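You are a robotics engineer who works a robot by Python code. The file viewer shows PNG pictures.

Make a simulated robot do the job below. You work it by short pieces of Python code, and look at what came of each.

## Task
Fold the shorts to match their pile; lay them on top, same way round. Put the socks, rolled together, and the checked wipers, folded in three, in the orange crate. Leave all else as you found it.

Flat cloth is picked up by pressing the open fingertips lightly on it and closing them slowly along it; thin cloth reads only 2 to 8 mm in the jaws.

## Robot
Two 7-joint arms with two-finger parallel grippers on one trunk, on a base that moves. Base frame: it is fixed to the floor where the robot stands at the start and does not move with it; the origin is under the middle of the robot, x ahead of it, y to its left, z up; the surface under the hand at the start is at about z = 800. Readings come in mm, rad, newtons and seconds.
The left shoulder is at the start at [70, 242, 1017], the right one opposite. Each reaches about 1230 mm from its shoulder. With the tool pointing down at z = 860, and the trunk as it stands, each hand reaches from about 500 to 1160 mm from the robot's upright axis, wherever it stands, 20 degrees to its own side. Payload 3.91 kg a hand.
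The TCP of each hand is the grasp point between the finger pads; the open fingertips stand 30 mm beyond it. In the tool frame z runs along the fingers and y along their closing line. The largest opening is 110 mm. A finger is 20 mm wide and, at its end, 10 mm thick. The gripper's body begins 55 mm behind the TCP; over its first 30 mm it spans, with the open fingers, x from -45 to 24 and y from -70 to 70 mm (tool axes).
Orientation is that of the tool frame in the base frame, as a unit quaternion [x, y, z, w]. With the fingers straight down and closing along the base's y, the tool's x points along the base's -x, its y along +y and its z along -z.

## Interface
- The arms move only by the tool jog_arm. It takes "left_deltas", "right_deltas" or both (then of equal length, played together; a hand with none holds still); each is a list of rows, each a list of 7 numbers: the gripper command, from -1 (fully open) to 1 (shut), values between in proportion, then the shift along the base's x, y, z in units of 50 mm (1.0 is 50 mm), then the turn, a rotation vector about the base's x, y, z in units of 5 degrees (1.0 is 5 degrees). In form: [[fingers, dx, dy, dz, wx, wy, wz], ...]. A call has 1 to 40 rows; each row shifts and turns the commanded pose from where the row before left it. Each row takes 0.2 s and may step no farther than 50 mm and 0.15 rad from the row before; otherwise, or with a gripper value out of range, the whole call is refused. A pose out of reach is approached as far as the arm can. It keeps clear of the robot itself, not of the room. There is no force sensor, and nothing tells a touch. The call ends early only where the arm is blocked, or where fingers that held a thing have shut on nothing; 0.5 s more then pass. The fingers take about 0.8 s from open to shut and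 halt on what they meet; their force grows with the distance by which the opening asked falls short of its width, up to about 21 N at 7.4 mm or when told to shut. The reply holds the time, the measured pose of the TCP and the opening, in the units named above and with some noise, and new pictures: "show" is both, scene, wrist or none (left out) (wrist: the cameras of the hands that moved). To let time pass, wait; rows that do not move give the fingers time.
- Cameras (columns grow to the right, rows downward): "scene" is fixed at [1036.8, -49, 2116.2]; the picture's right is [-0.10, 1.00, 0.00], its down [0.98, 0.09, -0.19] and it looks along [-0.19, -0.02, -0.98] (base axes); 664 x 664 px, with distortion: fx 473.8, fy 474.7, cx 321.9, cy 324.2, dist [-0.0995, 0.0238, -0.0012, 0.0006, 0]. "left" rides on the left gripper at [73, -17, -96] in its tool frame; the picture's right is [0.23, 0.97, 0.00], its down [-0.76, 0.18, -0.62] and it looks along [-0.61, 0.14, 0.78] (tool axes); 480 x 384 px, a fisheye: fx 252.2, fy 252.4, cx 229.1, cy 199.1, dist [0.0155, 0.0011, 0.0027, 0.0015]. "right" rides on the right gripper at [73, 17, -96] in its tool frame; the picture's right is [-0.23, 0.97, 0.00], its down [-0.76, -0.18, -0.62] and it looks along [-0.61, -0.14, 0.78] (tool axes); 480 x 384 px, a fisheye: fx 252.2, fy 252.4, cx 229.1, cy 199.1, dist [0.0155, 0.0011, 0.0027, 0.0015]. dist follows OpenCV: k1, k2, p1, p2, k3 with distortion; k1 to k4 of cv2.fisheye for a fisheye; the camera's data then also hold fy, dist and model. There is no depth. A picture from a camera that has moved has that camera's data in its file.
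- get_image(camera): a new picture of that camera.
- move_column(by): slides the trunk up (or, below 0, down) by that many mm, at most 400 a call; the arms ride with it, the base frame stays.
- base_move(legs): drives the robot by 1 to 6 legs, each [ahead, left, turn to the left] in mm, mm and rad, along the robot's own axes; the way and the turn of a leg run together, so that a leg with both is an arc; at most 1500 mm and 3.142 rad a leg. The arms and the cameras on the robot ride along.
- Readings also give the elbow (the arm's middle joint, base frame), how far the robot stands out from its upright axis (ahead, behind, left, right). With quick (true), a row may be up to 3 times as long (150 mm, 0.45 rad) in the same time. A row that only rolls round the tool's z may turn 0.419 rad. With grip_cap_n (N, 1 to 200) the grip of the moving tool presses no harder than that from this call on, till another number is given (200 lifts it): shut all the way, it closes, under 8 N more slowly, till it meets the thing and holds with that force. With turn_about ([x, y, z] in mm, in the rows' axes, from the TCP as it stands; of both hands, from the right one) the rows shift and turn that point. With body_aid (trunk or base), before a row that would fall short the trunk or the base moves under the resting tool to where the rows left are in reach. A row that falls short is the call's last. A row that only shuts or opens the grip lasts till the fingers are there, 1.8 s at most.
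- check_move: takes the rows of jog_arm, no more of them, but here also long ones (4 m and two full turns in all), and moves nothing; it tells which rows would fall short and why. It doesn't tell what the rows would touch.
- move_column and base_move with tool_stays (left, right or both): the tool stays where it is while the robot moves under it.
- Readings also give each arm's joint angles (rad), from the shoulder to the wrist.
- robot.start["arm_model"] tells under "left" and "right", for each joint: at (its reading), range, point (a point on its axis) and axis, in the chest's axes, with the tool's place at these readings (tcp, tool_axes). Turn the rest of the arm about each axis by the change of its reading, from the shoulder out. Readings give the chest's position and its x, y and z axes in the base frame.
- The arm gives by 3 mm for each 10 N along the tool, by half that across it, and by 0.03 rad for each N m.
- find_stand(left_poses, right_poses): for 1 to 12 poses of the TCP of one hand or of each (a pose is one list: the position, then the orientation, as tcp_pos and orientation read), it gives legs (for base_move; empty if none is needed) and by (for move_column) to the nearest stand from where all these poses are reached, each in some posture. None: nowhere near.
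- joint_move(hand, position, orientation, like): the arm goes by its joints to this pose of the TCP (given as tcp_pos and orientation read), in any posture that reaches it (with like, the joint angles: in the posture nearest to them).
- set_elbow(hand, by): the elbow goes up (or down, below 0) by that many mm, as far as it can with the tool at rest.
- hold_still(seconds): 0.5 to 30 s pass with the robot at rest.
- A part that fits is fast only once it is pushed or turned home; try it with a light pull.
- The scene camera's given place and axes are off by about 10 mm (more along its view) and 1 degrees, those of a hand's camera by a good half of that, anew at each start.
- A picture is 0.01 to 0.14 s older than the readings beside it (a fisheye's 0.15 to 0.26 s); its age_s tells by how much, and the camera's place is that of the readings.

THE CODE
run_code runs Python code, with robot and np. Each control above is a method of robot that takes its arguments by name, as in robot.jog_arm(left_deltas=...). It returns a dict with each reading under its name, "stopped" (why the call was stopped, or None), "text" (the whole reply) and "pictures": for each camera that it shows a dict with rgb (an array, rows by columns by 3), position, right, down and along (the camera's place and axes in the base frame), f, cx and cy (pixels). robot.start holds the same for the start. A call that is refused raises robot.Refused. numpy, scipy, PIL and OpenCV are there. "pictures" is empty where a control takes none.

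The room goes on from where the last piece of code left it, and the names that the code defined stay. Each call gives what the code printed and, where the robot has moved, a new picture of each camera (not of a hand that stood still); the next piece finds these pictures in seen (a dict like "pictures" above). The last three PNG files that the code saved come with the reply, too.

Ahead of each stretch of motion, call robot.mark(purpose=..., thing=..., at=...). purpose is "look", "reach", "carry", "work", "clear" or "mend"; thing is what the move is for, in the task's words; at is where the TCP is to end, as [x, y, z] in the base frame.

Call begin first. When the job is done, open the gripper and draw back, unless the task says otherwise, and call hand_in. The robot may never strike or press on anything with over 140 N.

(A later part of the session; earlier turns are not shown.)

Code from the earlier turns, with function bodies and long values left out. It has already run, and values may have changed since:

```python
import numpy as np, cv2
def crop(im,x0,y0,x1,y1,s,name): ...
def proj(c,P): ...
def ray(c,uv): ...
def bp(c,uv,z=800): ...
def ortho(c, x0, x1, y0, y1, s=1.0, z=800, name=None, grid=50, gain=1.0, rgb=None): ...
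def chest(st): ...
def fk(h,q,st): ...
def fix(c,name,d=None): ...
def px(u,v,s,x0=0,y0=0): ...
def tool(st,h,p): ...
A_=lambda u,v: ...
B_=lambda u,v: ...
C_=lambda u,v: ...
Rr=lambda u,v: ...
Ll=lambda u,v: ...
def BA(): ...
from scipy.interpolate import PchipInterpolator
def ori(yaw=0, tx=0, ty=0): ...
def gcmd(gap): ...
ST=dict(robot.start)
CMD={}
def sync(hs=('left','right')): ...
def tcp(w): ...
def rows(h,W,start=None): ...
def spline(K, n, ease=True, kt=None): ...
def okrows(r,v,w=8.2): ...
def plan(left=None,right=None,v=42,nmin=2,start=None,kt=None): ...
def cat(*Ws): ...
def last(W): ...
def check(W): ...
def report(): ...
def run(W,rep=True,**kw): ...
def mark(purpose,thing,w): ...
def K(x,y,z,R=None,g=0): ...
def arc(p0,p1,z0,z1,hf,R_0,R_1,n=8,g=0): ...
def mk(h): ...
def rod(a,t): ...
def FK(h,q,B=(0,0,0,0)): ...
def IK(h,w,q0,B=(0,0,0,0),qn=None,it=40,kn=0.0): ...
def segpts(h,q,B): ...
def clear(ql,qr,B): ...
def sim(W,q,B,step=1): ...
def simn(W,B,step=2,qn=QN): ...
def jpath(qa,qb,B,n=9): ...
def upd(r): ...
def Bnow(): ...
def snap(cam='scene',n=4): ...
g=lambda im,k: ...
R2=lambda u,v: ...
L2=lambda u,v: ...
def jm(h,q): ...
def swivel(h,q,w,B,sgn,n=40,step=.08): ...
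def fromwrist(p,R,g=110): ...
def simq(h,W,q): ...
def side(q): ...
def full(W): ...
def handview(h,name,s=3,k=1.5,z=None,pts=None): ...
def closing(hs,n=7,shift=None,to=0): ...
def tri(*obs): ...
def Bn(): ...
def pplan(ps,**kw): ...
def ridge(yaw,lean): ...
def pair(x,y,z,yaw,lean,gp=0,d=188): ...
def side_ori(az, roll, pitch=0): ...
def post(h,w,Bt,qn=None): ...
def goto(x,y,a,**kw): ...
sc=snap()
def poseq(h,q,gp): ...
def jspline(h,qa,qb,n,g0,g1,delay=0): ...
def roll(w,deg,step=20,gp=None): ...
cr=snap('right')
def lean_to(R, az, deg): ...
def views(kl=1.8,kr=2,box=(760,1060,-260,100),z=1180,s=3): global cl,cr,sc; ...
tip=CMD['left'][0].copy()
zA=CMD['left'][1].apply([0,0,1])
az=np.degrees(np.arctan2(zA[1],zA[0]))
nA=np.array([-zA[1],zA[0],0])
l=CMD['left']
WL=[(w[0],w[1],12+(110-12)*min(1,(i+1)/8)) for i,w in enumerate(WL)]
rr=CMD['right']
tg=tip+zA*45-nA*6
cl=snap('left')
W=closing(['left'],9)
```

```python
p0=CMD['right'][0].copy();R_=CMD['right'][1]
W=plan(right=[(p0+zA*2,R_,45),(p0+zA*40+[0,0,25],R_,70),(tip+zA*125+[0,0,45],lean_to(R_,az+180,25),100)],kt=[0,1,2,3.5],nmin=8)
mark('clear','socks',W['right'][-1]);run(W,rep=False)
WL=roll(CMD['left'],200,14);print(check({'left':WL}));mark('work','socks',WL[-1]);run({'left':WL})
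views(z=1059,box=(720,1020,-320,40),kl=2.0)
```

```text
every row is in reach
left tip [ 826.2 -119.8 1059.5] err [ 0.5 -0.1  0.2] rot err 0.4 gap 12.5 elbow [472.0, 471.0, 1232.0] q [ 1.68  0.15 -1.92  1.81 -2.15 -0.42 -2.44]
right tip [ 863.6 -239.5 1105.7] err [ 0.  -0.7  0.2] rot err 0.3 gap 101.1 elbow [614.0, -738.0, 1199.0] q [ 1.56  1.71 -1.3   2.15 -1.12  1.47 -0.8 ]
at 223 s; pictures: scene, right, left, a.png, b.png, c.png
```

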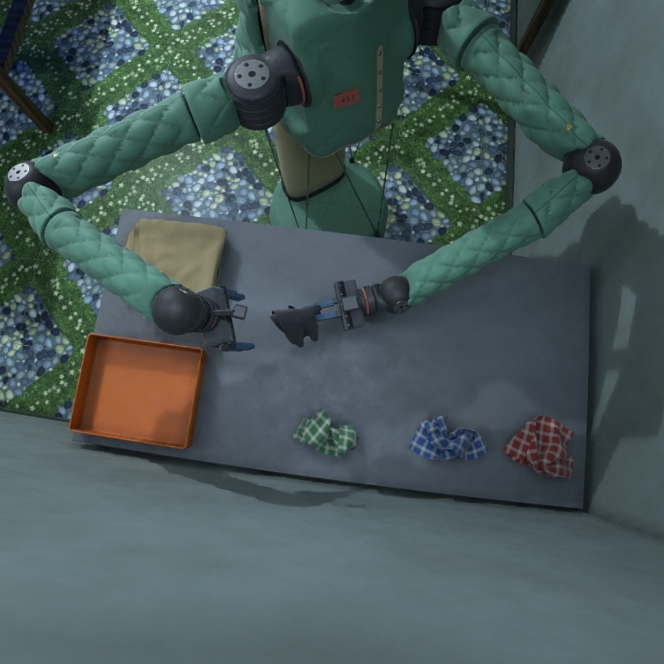

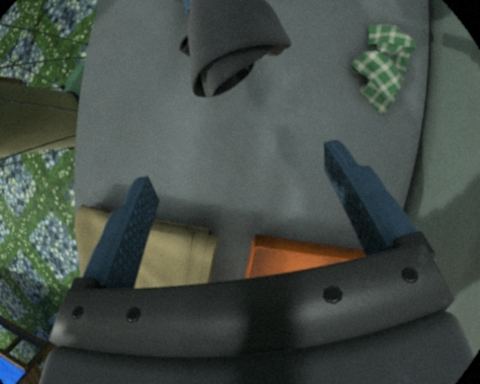

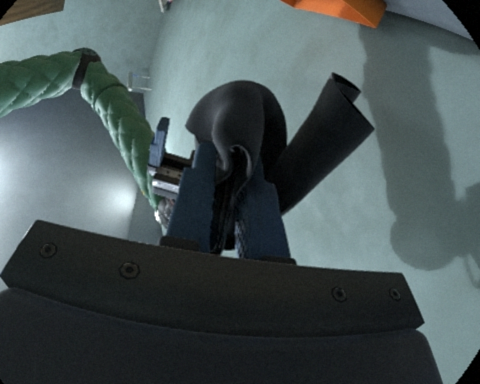

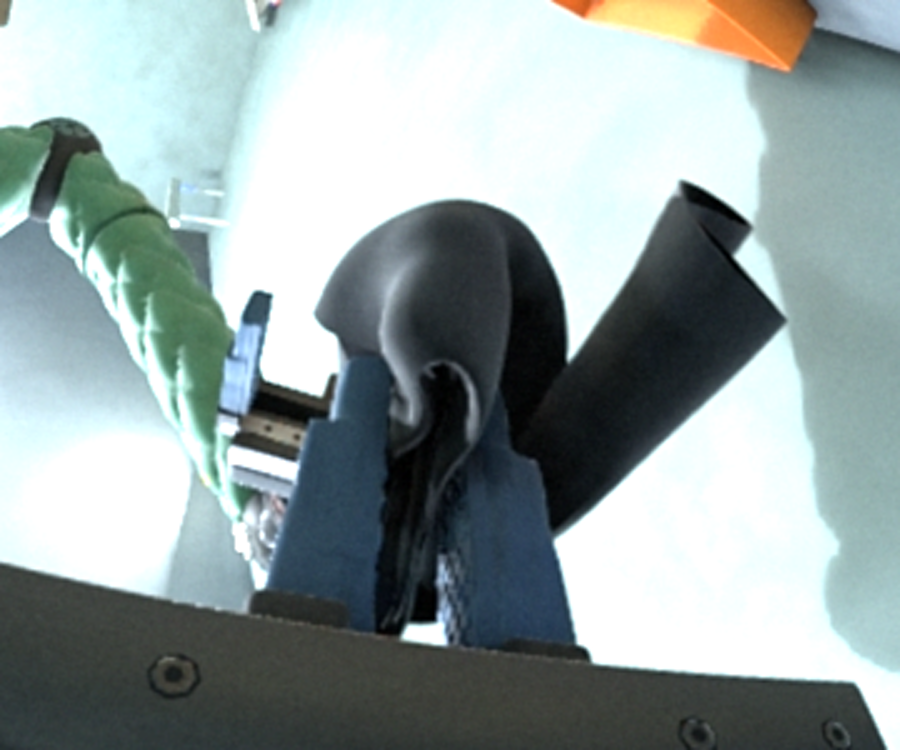

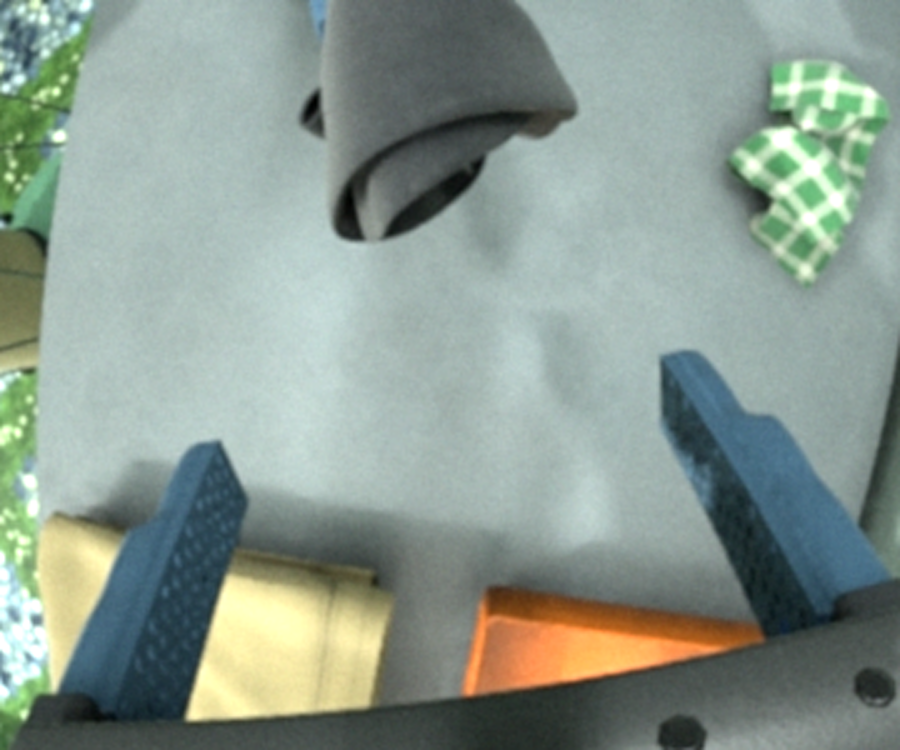

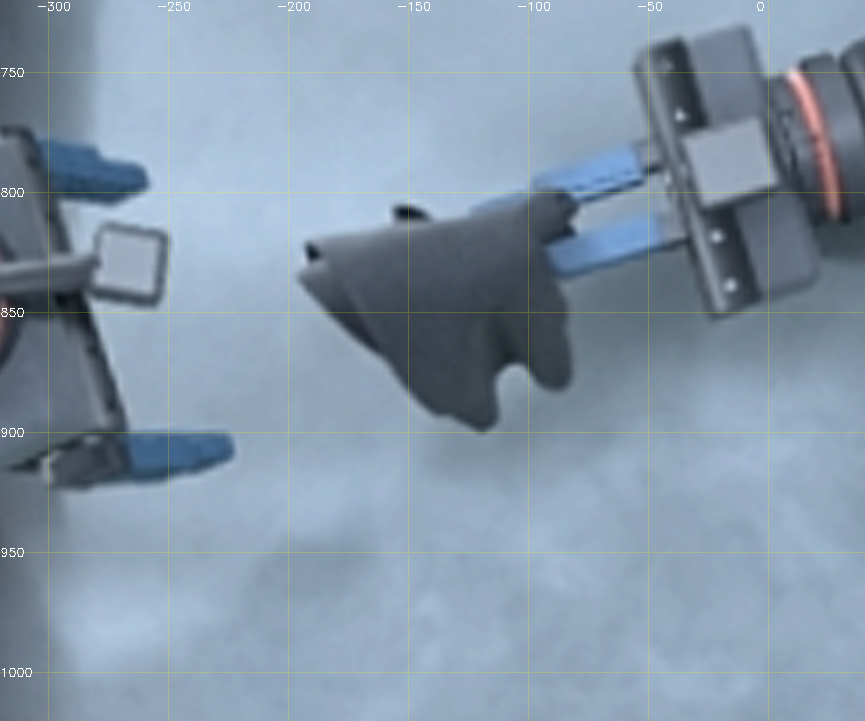

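```python
WL=roll(CMD['left'],48,10);print(check({'left':WL}));mark('work','socks',WL[-1]);run({'left':WL},rep=False)
xa=CMD['left'][1].apply([1,0,0]);print('flat direction',xa, np.degrees(np.arctan2(xa@nA,-xa[2])))
Rg=lean_to(ori(az),az-90,35);zg=Rg.apply([0,0,1]);print(zg)
ctr=tip+zA*19;gp_=ctr+zg*24
W=plan(right=[(gp_-zg*75+zA*55,Rg,105),(gp_-zg*50+zA*8,Rg,105),(gp_,Rg,105)],v=28)
full(W)
views(z=1059,box=(720,1020,-320,40),kl=2.0)
```

```text
every row is in reach
flat direction [ 0.62  0.19 -0.77] 40.06515588452155
[-0.55 -0.17 -0.82]
rows 17 err 8 clear -4 ymax 552 elbow zmin 1191 margin 0.00 | every row is in reach
at 226 s; pictures: scene, left, a.png, b.png, c.png
```

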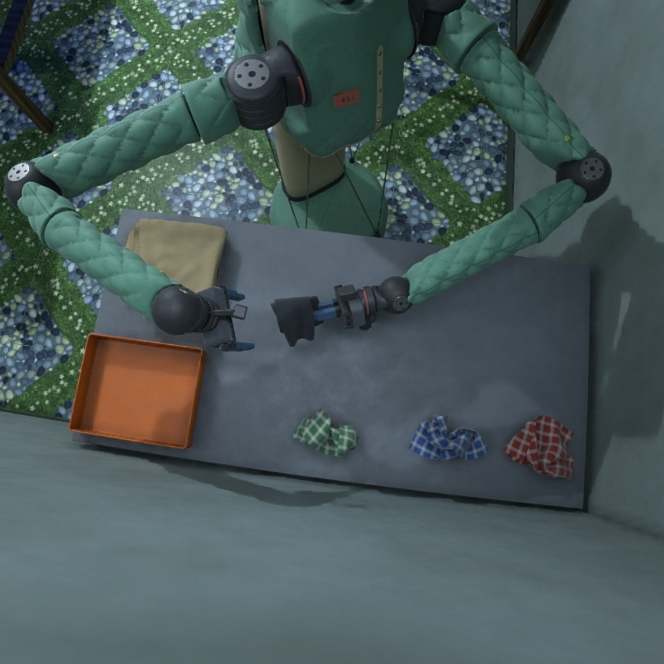

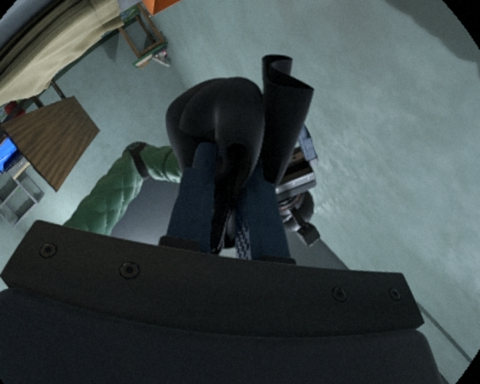

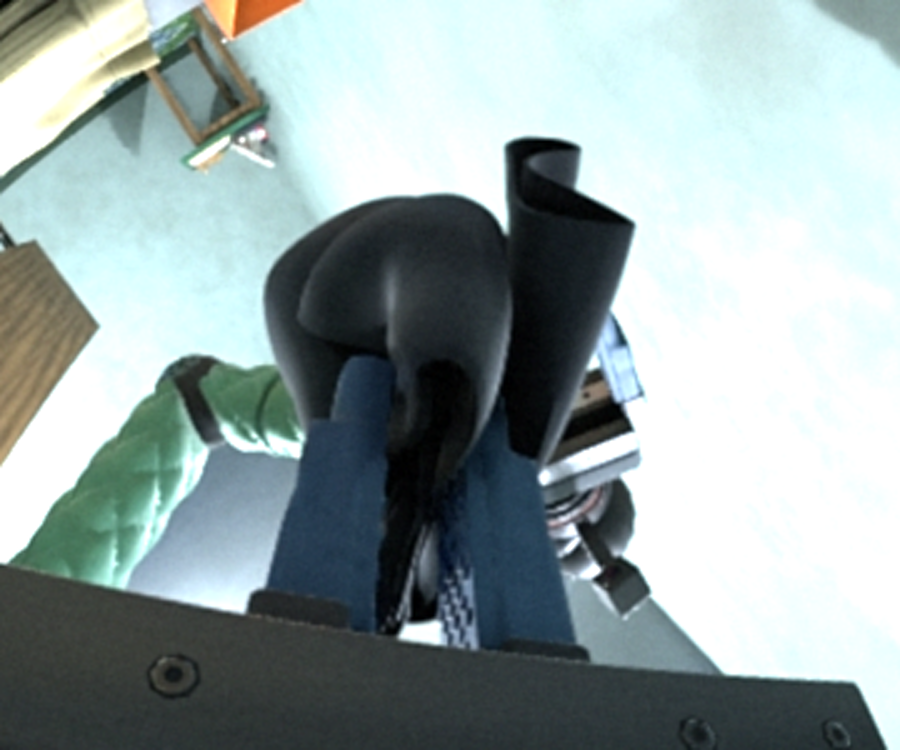

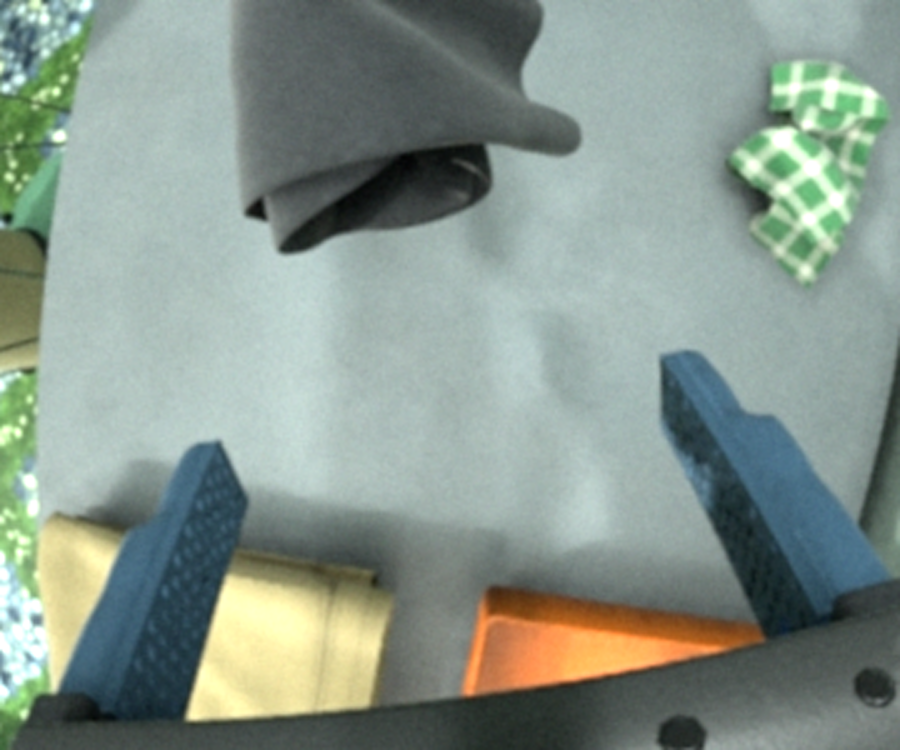

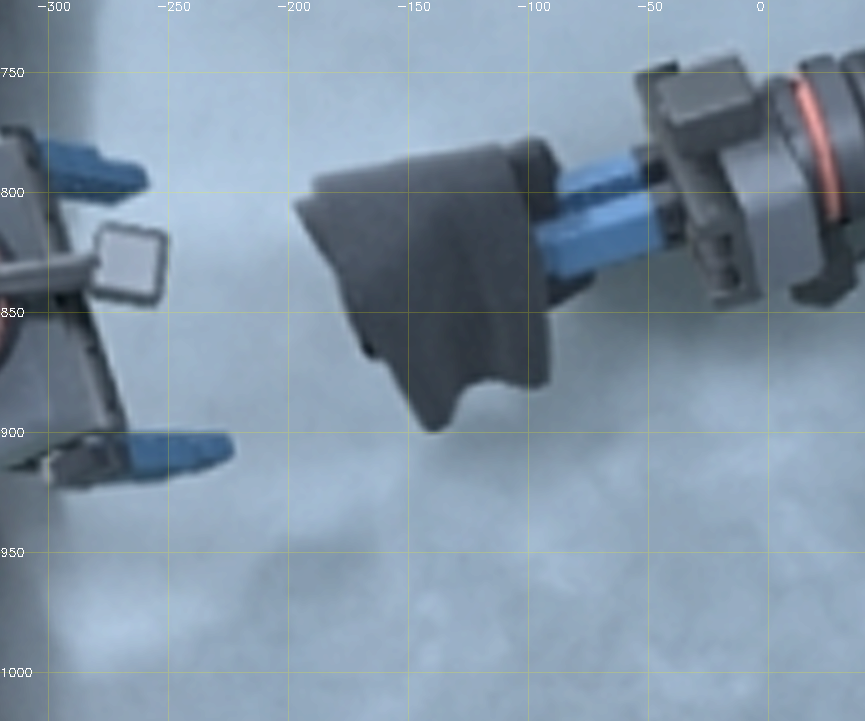

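```python
def so(x,y,z): return proj(sc,[x,y,z])
yg=np.cross(zg,zA);yg*=np.sign(yg@nA)
for nm,a,b in(('near corner',(795,-189),(247,210)),('heel tip',(804,-197),(287,250)),('cuff tip',(899,-139),(580,135)),('far edge',(868,-165),(490,180))):
    P,e=tri((sc,so(*a,1059)),(cr,px(*b,2.5,60,0)));d=P-tip;print(nm,P,e,'station %.0f closing %.0f depth %.0f'%(d@zA,d@yg,d@zg))
```

```text
near corner [ 798.2 -187.3 1067.3] [1.4, 1.4] station 56 closing -42 depth 20
heel tip [ 804.9 -197.1 1050.3] [3.0, 3.0] station 67 closing -30 depth 32
cuff tip [ 896.1 -141.9 1030.3] [1.2, 1.2] station 42 closing 66 depth -11
far edge [ 867.1 -166.9 1045.7] [1.5, 1.5] station 57 closing 29 depth -3
at 226 s; pictures: none, as the robot has not moved
```

```python
Rg=lean_to(ori(az),az-90,20);zg=Rg.apply([0,0,1]);yg=np.cross(zg,zA);yg*=np.sign(yg@nA)
ctr=tip+zA*20+yg*4;gp_=ctr+zg*32
W=plan(right=[(gp_-zg*78+zA*55,Rg,110),(gp_-zg*58+zA*8,Rg,110),(gp_,Rg,110)],v=28)
W=cat(W,{'right':spline([W['right'][-1],(gp_-yg*7,Rg,34)],8,ease=False)})
full(W);mark('reach','socks',W['right'][-1]);run(W)
views(z=1059,box=(720,1020,-320,40),kl=2.0)
```

```text
rows 22 err 0 clear -3 ymax 552 elbow zmin 1178 margin 0.03 | every row is in reach
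left tip [ 825.9 -119.7 1058.8] err [ 0.1  0.  -0.6] rot err 0.3 gap 12.5 elbow [463.0, 485.0, 1172.0] q [ 1.55  0.18 -1.79  1.8  -2.49 -0.32 -3.03]
right tip [ 819.2 -142.8 1029.9] err [ 0.5  0.1 -0.7] rot err 0.3 gap 35.8 elbow [763.0, -606.0, 1183.0] q [ 1.47  1.34 -1.35  2.14 -1.21  1.83 -0.41]
at 232 s; pictures: scene, right, a.png, b.png, c.png
```

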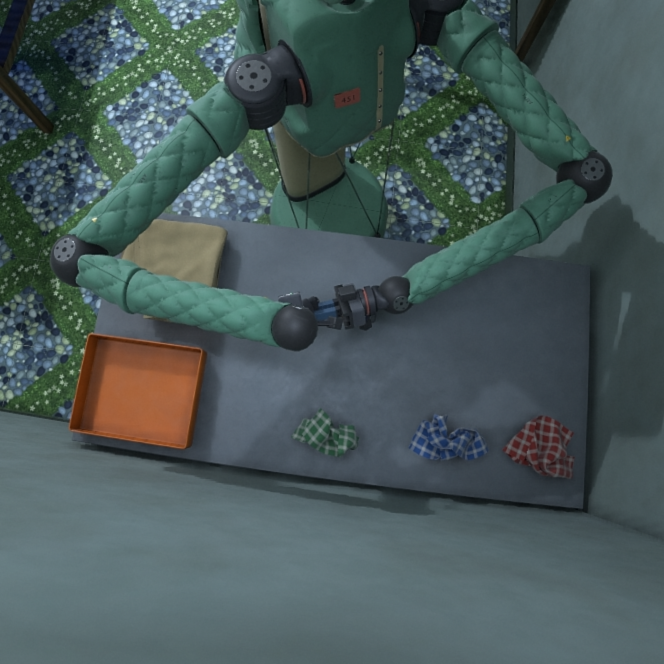

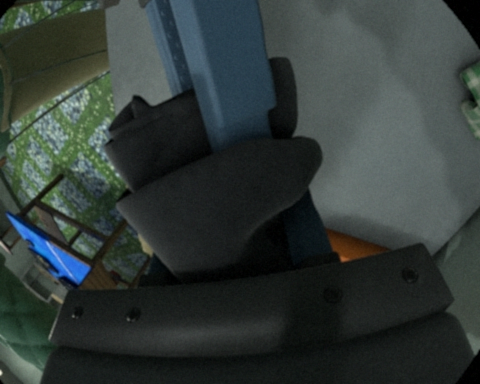

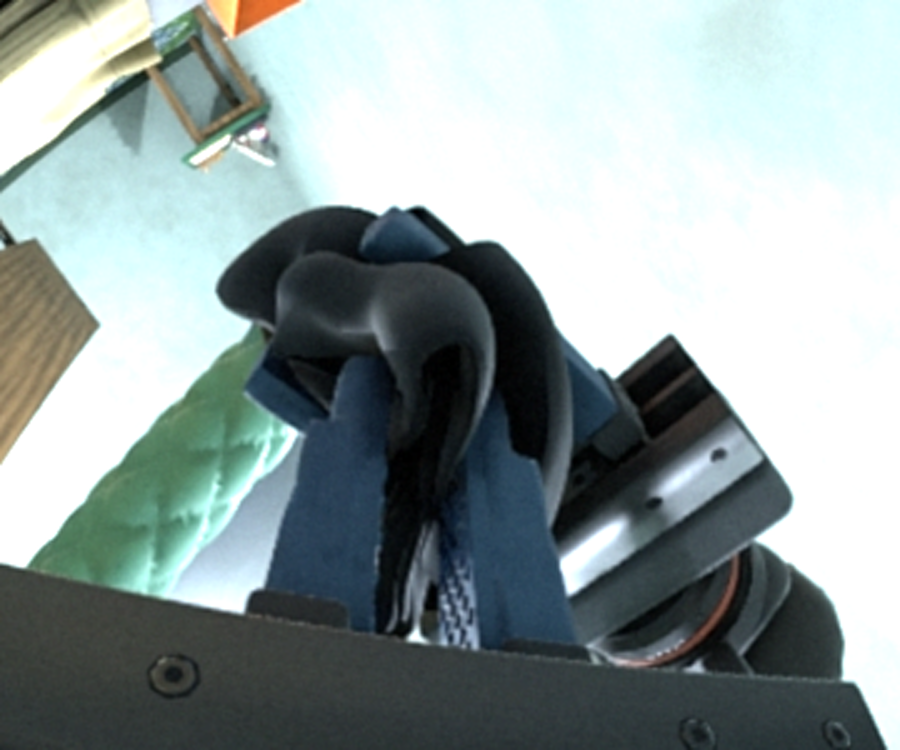

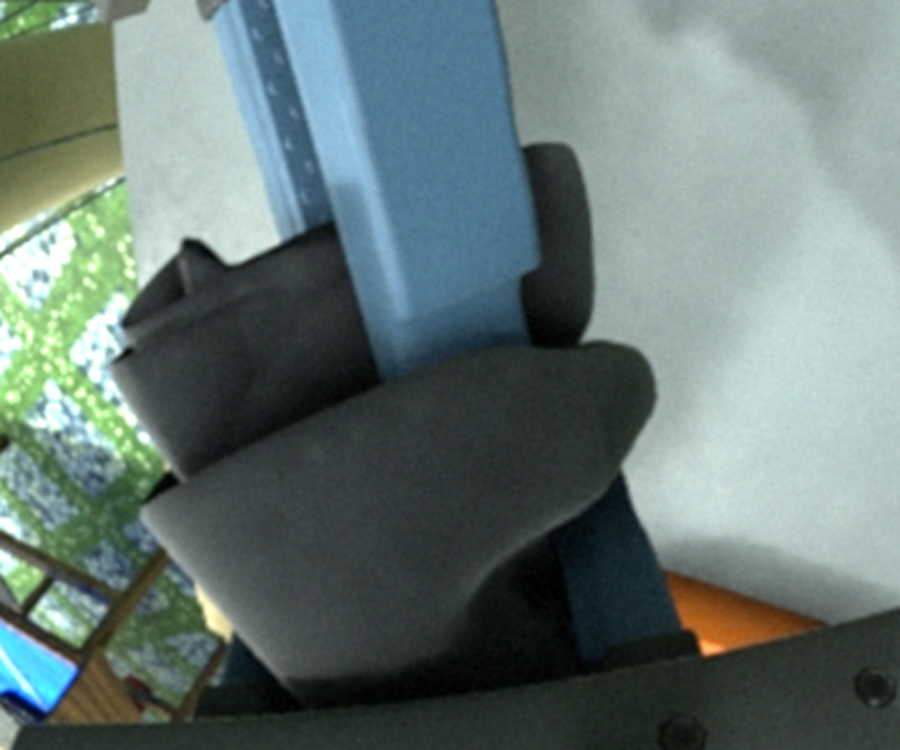

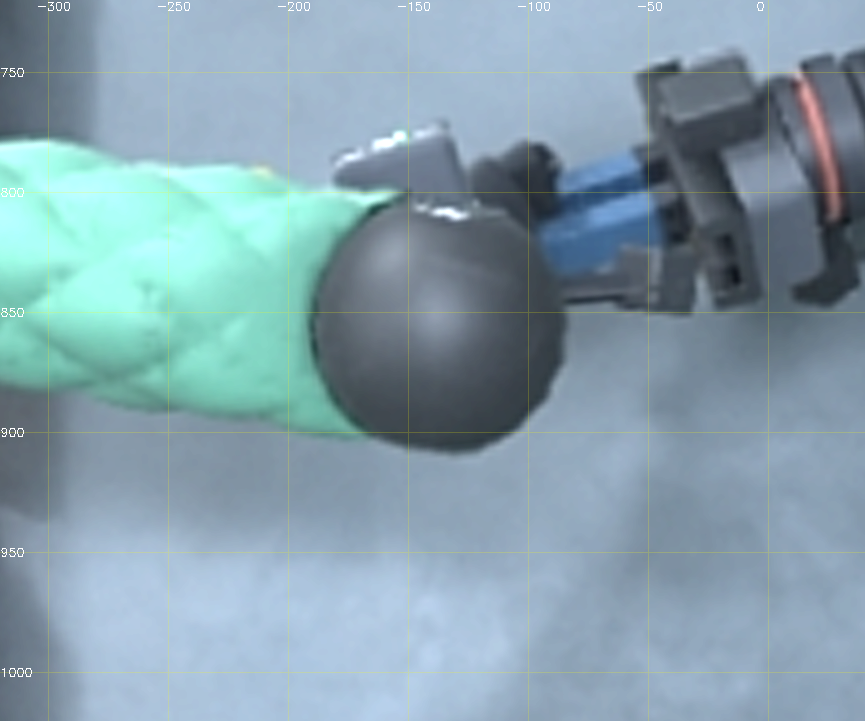

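```python
l=CMD['left'];rr=CMD['right']
W={'left':[(l[0],l[1],24)]*9,'right':[(rr[0],rr[1],30),(rr[0],rr[1],27)]+spline([(rr[0],rr[1],27),(rr[0]+zA*70,rr[1],27)],7)}
mark('carry','socks',W['right'][-1]);run(W)
views(z=1059,box=(720,1020,-320,40),kl=2.0)
```

```text
STOPPED stopped in row 5 (right hand): the held thing left the tool; the commanded pose is now the measured one
left tip [ 826.7 -120.7 1059. ] err [ 0.9 -1.  -0.3] rot err 0.3 gap 22.1 elbow [463.0, 484.0, 1172.0] q [ 1.55  0.18 -1.79  1.8  -2.49 -0.33 -3.03]
right tip [ 822.2 -154.4 1030.5] err [-17.7  55.2  -0.7] rot err 0.3 gap 27.5 elbow [756.0, -614.0, 1184.0] q [ 1.47  1.36 -1.34  2.14 -1.21  1.84 -0.43]
at 234 s; pictures: scene, right, left, a.png, b.png, c.png
```

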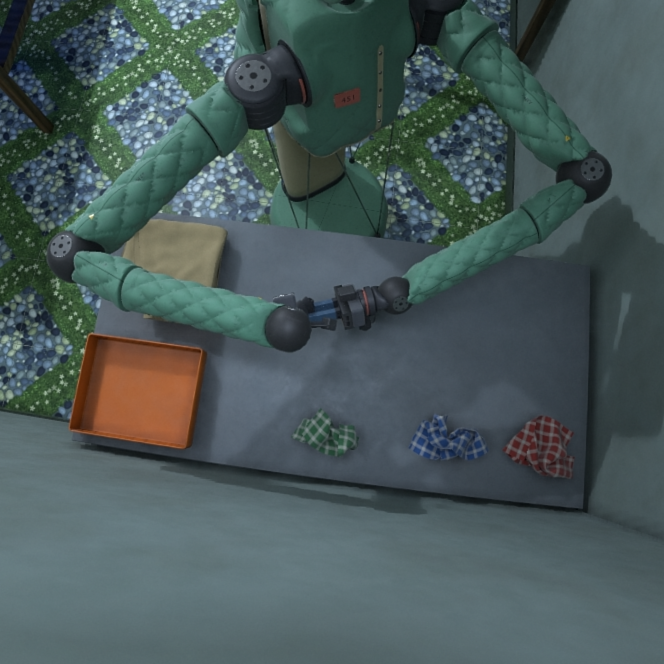

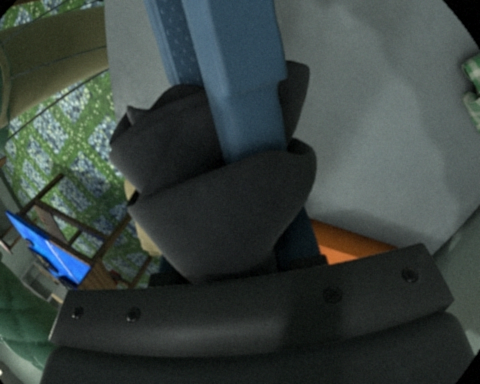

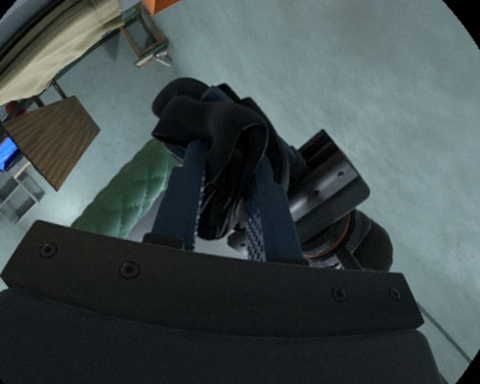

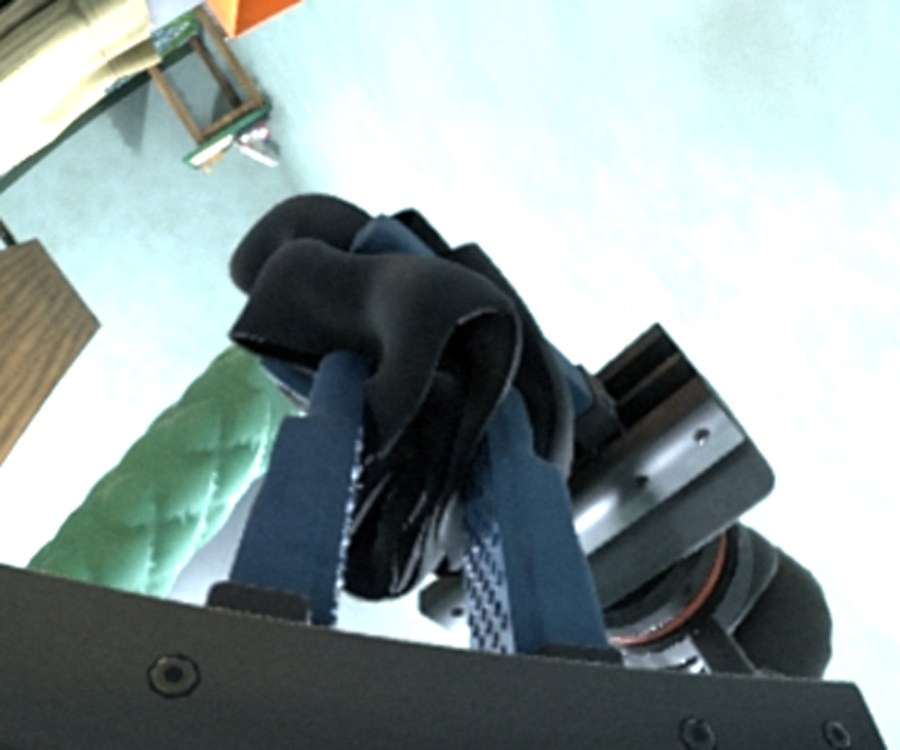

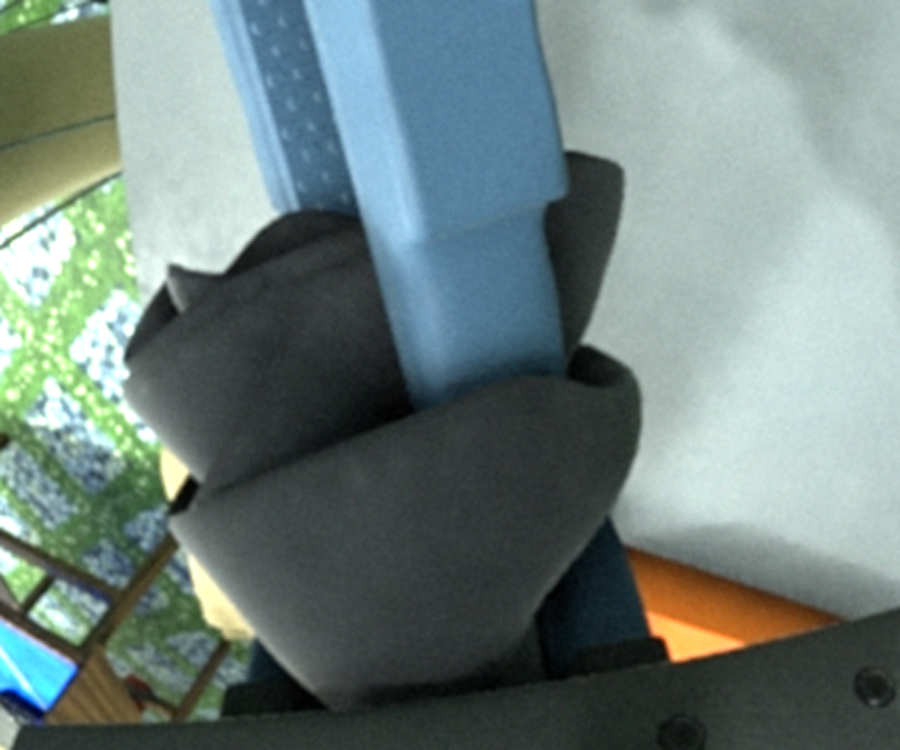

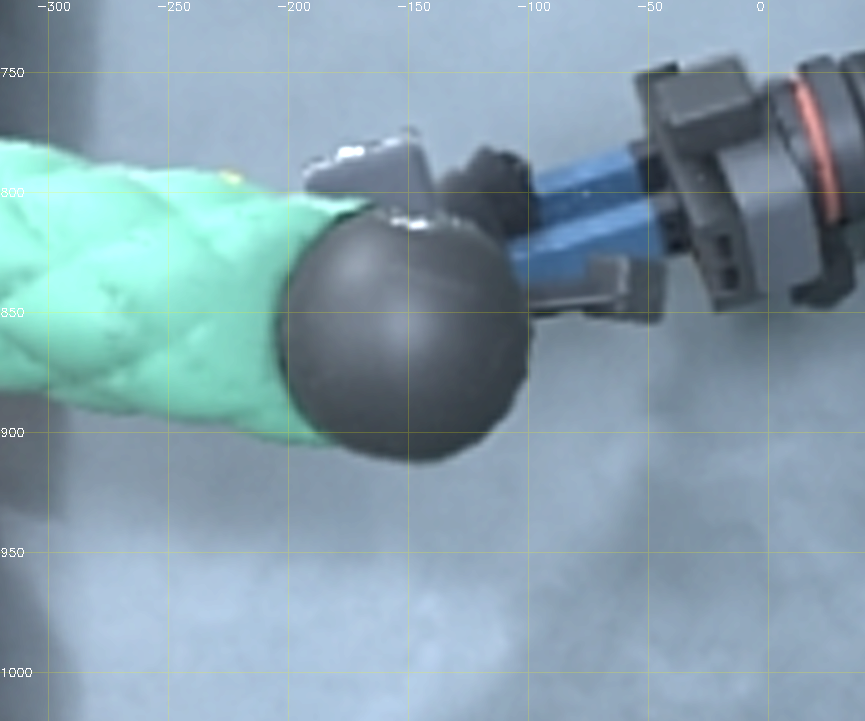

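```python
rr=CMD['right'];rr=(rr[0],rr[1],19)
W0={'right':[rr]+spline([rr,(rr[0]+zA*60,rr[1],19)],5)}
mark('carry','socks',K(1100,-660,812));run(W0)
sync(['left']);B=Bn();qL=np.array(ST['left_joint angles'])
qT=qL.copy();qT[[2,4,5,6]]=[-1.65,.9,-.45,-2.5]
n=27;WL=jspline('left',qL,qT,n,24,40)
WR=spline([CMD['right'],K(1000,-500,980,ori(-85),19),K(1098,-655,900,ori(-92),19),K(1100,-660,835,ori(-92),19)],n)
W={'left':WL,'right':WR};print(okrows(rows('left',WL),48,8.5),okrows(rows('right',WR),48));print(full(W));print(simq('left',WL,qL)[::4])
cl=snap('left');crop(g(cl['rgb'],2.5),60,0,420,300,2.5,'a.png')
```

```text
left tip [ 826.8 -119.9 1058.9] err [ 0.1  0.8 -0.1] rot err 0.0 gap 23.4 elbow [463.0, 484.0, 1173.0] q [ 1.55  0.18 -1.79  1.8  -2.49 -0.33 -3.03]
right tip [ 841.  -211.8 1031. ] err [ 0.7 -0.2 -0. ] rot err 0.3 gap 20.5 elbow [721.0, -653.9, 1188.0] q [ 1.45  1.46 -1.32  2.12 -1.22  1.87 -0.55]
False True
rows 27 err 0 clear 57 ymax 551 elbow zmin 770 margin 0.00 | every row is in reach
{'left': array([ 0.52, -0.4 , -0.56,  1.79, -2.56,  1.44, -0.49]), 'right': array([ 1.32,  1.71, -1.63,  1.34, -1.46,  1.27, -1.31])}
[[   1.55    0.17   -1.79    1.79   -2.49   -0.32   -3.      0.22  473.51  486.06 1164.27]
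 [   1.47    0.18   -1.68    1.79   -2.24   -0.26   -2.78    0.01  466.5   488.81 1123.61]
 [   1.21    0.17   -1.39    1.79   -1.93   -0.     -2.63    0.29  446.71  466.68 1001.88]
 [   0.79   -0.03   -0.92    1.79   -2.19    0.51   -2.19    0.01  415.35  317.78  820.48]
 [   0.62   -0.22   -0.71    1.79   -2.43    0.85   -1.64    0.    408.46  199.98  775.63]
 [   0.52   -0.37   -0.58    1.79   -2.58    1.17   -1.15    0.    408.68  107.28  770.59]
 [   0.52   -0.4    -0.56    1.79   -2.57    1.4    -0.59    0.26  414.82   95.19  776.54]]
at 236 s; pictures: scene, right, a.png
```

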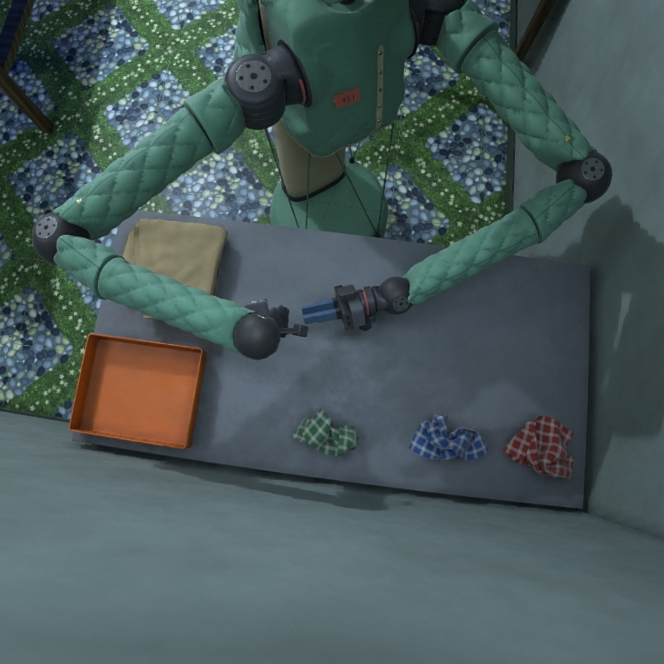

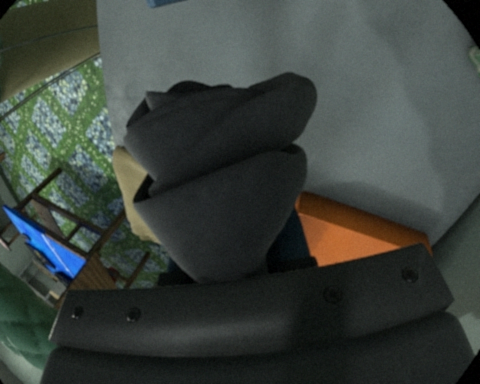

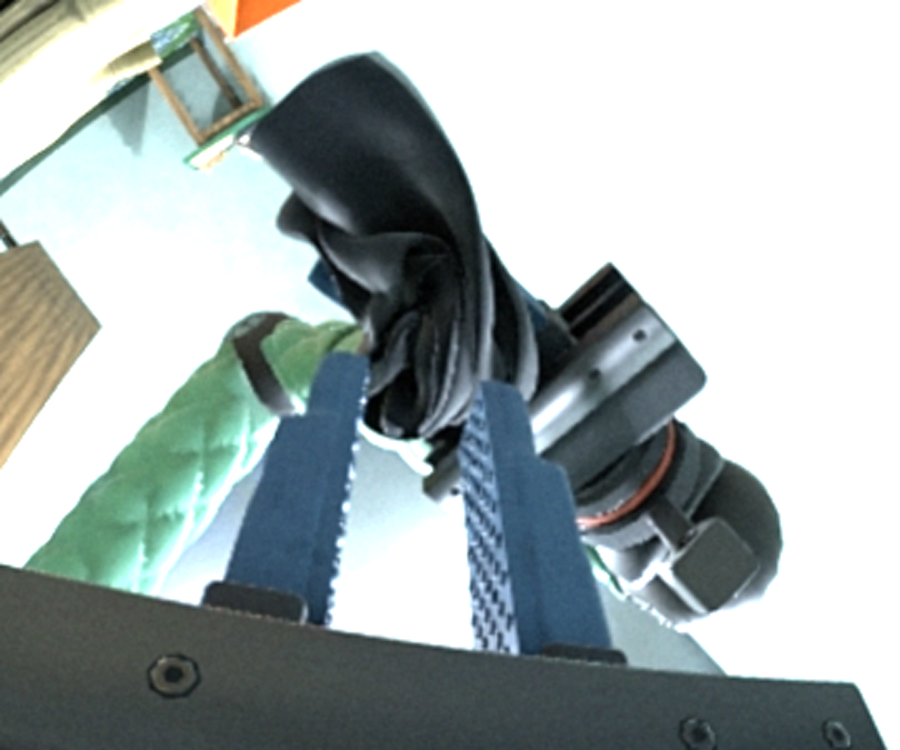

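```python
def jvia(h,qs,n,g0,g1):
    qs=np.array(qs);d=np.r_[0,np.cumsum(np.linalg.norm(np.diff(qs,axis=0),axis=1))];f=PchipInterpolator(d/d[-1],qs)
    off=CMD[h][0]-poseq(h,qs[0],0)[0];Ro=CMD[h][1]*poseq(h,qs[0],0)[1].inv();out=[]
    for i in range(1,n+1):
        s=i/n;a=.08;v=1/(1-a);s=v*s*s/(2*a) if s<a else(1-v*(1-s)**2/(2*a) if s>1-a else v*(s-a/2))
        w=poseq(h,f(s),g0+(g1-g0)*s);out.append((w[0]+off,Ro*w[1],w[2]))
    return out
for j6,j7m,j7e in((-.7,-1.3,.6),(-1.0,-1.5,.6),(-1.0,-2.5,0),(-.5,-.8,.8)):
    qs=[qL,[1.6,.15,-1.8,1.75,-1.9,j6,-2.6 if j7m>-2 else -2.9],[1.6,.05,-1.7,1.65,-.2,j6,j7m],[1.55,-.1,-1.6,1.45,1.5,-1.45,j7e]]
    WL=jvia('left',qs,40,24,36);r_=np.array(rows('left',WL));o=simq('left',WL,qL)
    print(j6,j7m,'max step %.0f mm %.0f deg'%(np.linalg.norm(r_[:,1:4],axis=1).max()*50,np.linalg.norm(r_[:,4:],axis=1).max()*5),'elbow z',o[:,-1].min().round(),o[:,-1].max().round(),'elbow y',o[:,-2].max().round(),o[-1],np.array([w[0] for w in WL]).max(0).round(),WL[-1][0].round())
```

```text
-0.7 -1.3 max step 23 mm 12 deg elbow z 855.0 1167.0 elbow y 486.0 [  1.    -0.27  -0.99   1.44   0.77  -2.01   0.34   0.28 525.06 239.58 923.79] [1043.  -18. 1187.] [902. -34. 936.]
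-1.0 -1.5 max step 30 mm 12 deg elbow z 840.0 1166.0 elbow y 486.0 [  1.    -0.27  -0.99   1.44   0.77  -2.01   0.34   0.27 525.07 239.6  923.81] [1048.   35. 1239.] [902. -34. 936.]
-1.0 -2.5 max step 33 mm 12 deg elbow z 856.0 1165.0 elbow y 486.0 [  1.    -0.27  -0.99   1.44   0.77  -2.01  -0.26   0.28 525.06 239.57 923.78] [1048.   35. 1240.] [902. -34. 936.]
-0.5 -0.8 max step 21 mm 12 deg elbow z 870.0 1167.0 elbow y 485.0 [  1.    -0.27  -0.99   1.44   0.77  -2.01   0.54   0.28 525.06 239.58 923.79] [1037.  -28. 1149.] [902. -34. 936.]
at 236 s; pictures: none, as the robot has not moved
```

```python
W=plan(right=[K(930,-450,985,ori(-85),19),K(1010,-635,905,ori(-92),19),K(1040,-658,858,ori(-92),19)],v=42)
W=cat(W,plan(right=[K(1100,-660,818,ori(-92),19)],v=16,start=last(W)))
full(W);mark('carry','socks',W['right'][-1]);run(W)
cr=handview('right','a.png',2,2);sc=snap();ortho(sc,860,1200,-780,-370,2.2,z=820,name='c.png',gain=1.5)
```

```text
rows 25 err 0 clear 61 ymax 552 elbow zmin 1187 margin 0.15 | every row is in reach
left tip [ 826.4 -120.6 1059.4] err [-0.4 -0.7  0.5] rot err 0.0 gap 23.4 elbow [462.0, 486.0, 1172.0] q [ 1.55  0.18 -1.79  1.8  -2.49 -0.33 -3.03]
right tip [1099.7 -660.1  816.8] err [-0.3 -0.1 -1.2] rot err 0.2 gap 20.5 elbow [618.0, -735.0, 1196.0] q [ 1.31  1.7  -1.64  1.35 -1.46  1.25 -1.3 ]
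at 243 s; pictures: scene, right, a.png, c.png
```

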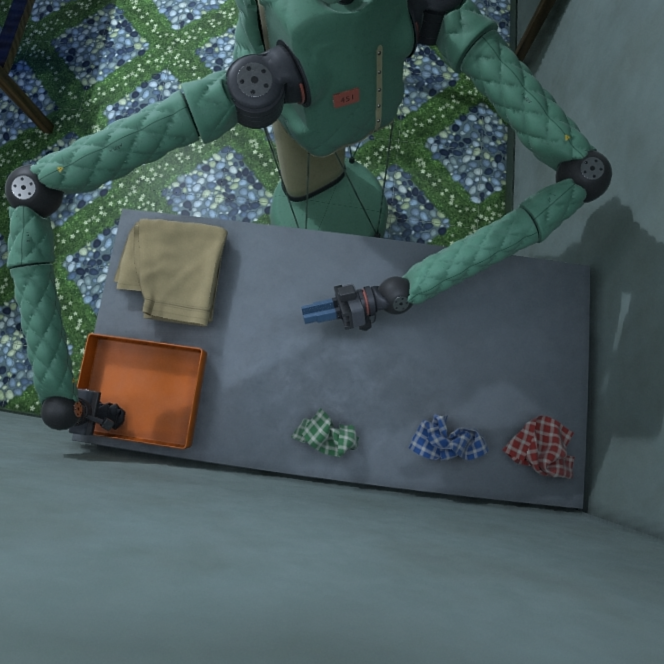

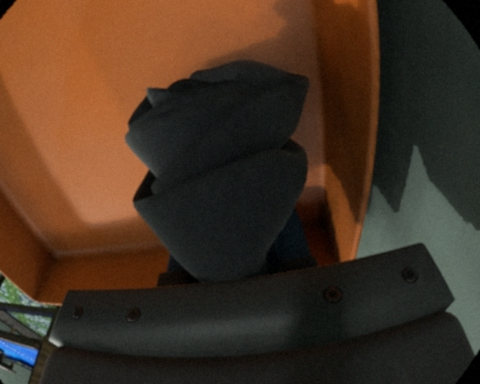

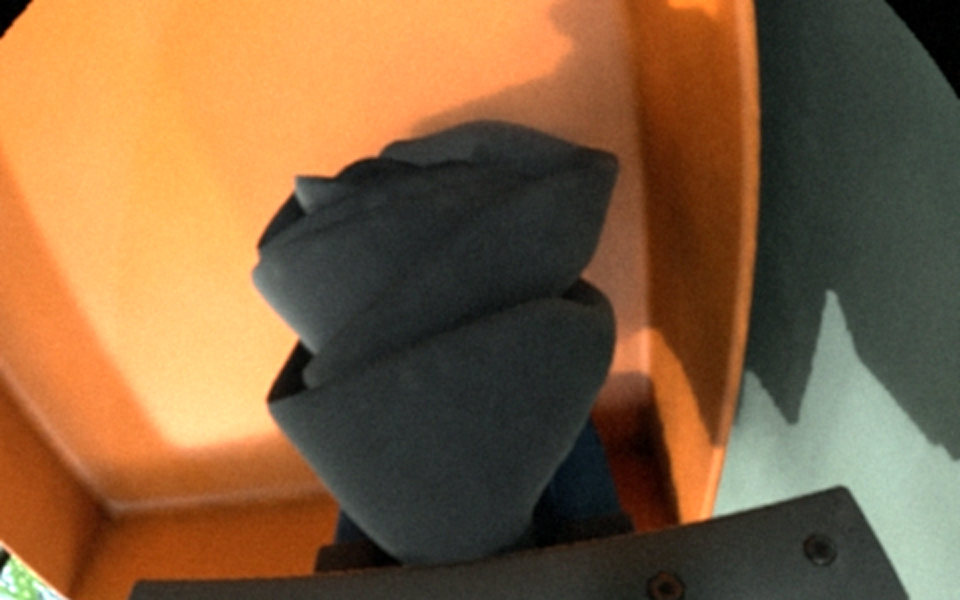

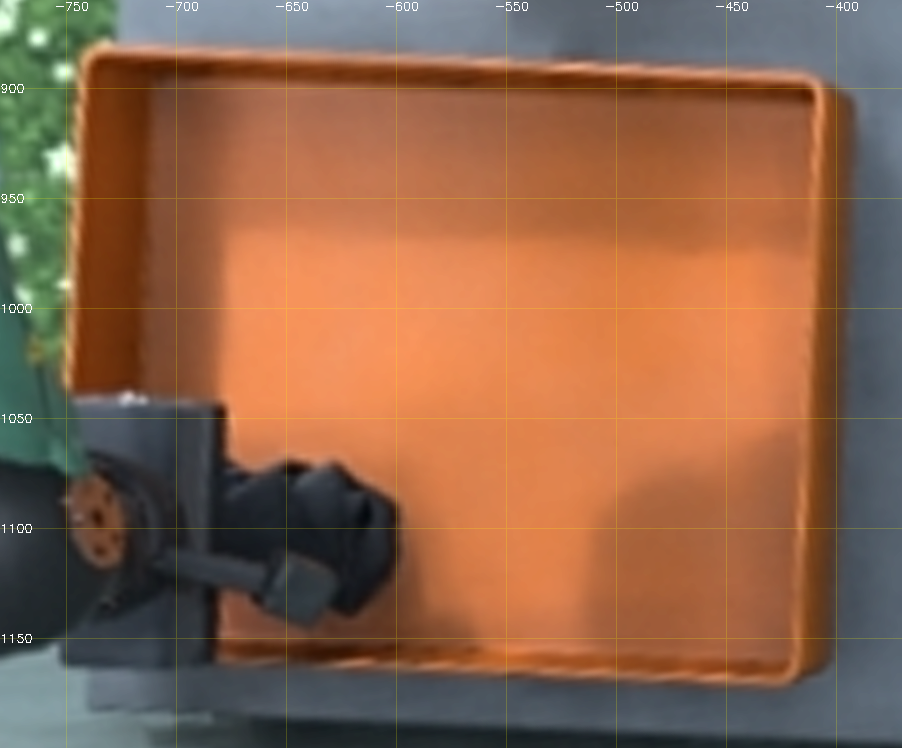

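```python
W=plan(right=[K(1105,-661,811,ori(-92),19)],nmin=2)
W=cat(W,{'right':spline([W['right'][-1],K(1097,-661,812,ori(-92),78)],7,ease=False)})
W=cat(W,plan(right=[K(1097,-661,870,ori(-92),78),K(1070,-600,950,ori(-92),78)],v=22,start=last(W)))
mark('clear','socks',W['right'][-1]);run(W)
cr=handview('right','a.png',2,2);sc=snap();ortho(sc,860,1200,-780,-370,2.2,z=830,name='c.png',gain=1.5)
crop(g(cr['rgb'],3),140,60,340,260,5,'b.png')
```

```text
left tip [ 826.7 -120.6 1059.2] err [-0.1 -0.7  0.3] rot err 0.0 gap 23.4 elbow [463.0, 485.0, 1172.0] q [ 1.55  0.18 -1.79  1.8  -2.49 -0.33 -3.03]
right tip [1069.8 -600.7  948.6] err [-0.2 -0.7 -1.4] rot err 0.2 gap 78.1 elbow [584.0, -754.0, 1202.0] q [ 1.44  1.78 -1.5   1.55 -1.55  1.52 -1.15]
at 247 s; pictures: scene, right, a.png, c.png, b.png
```

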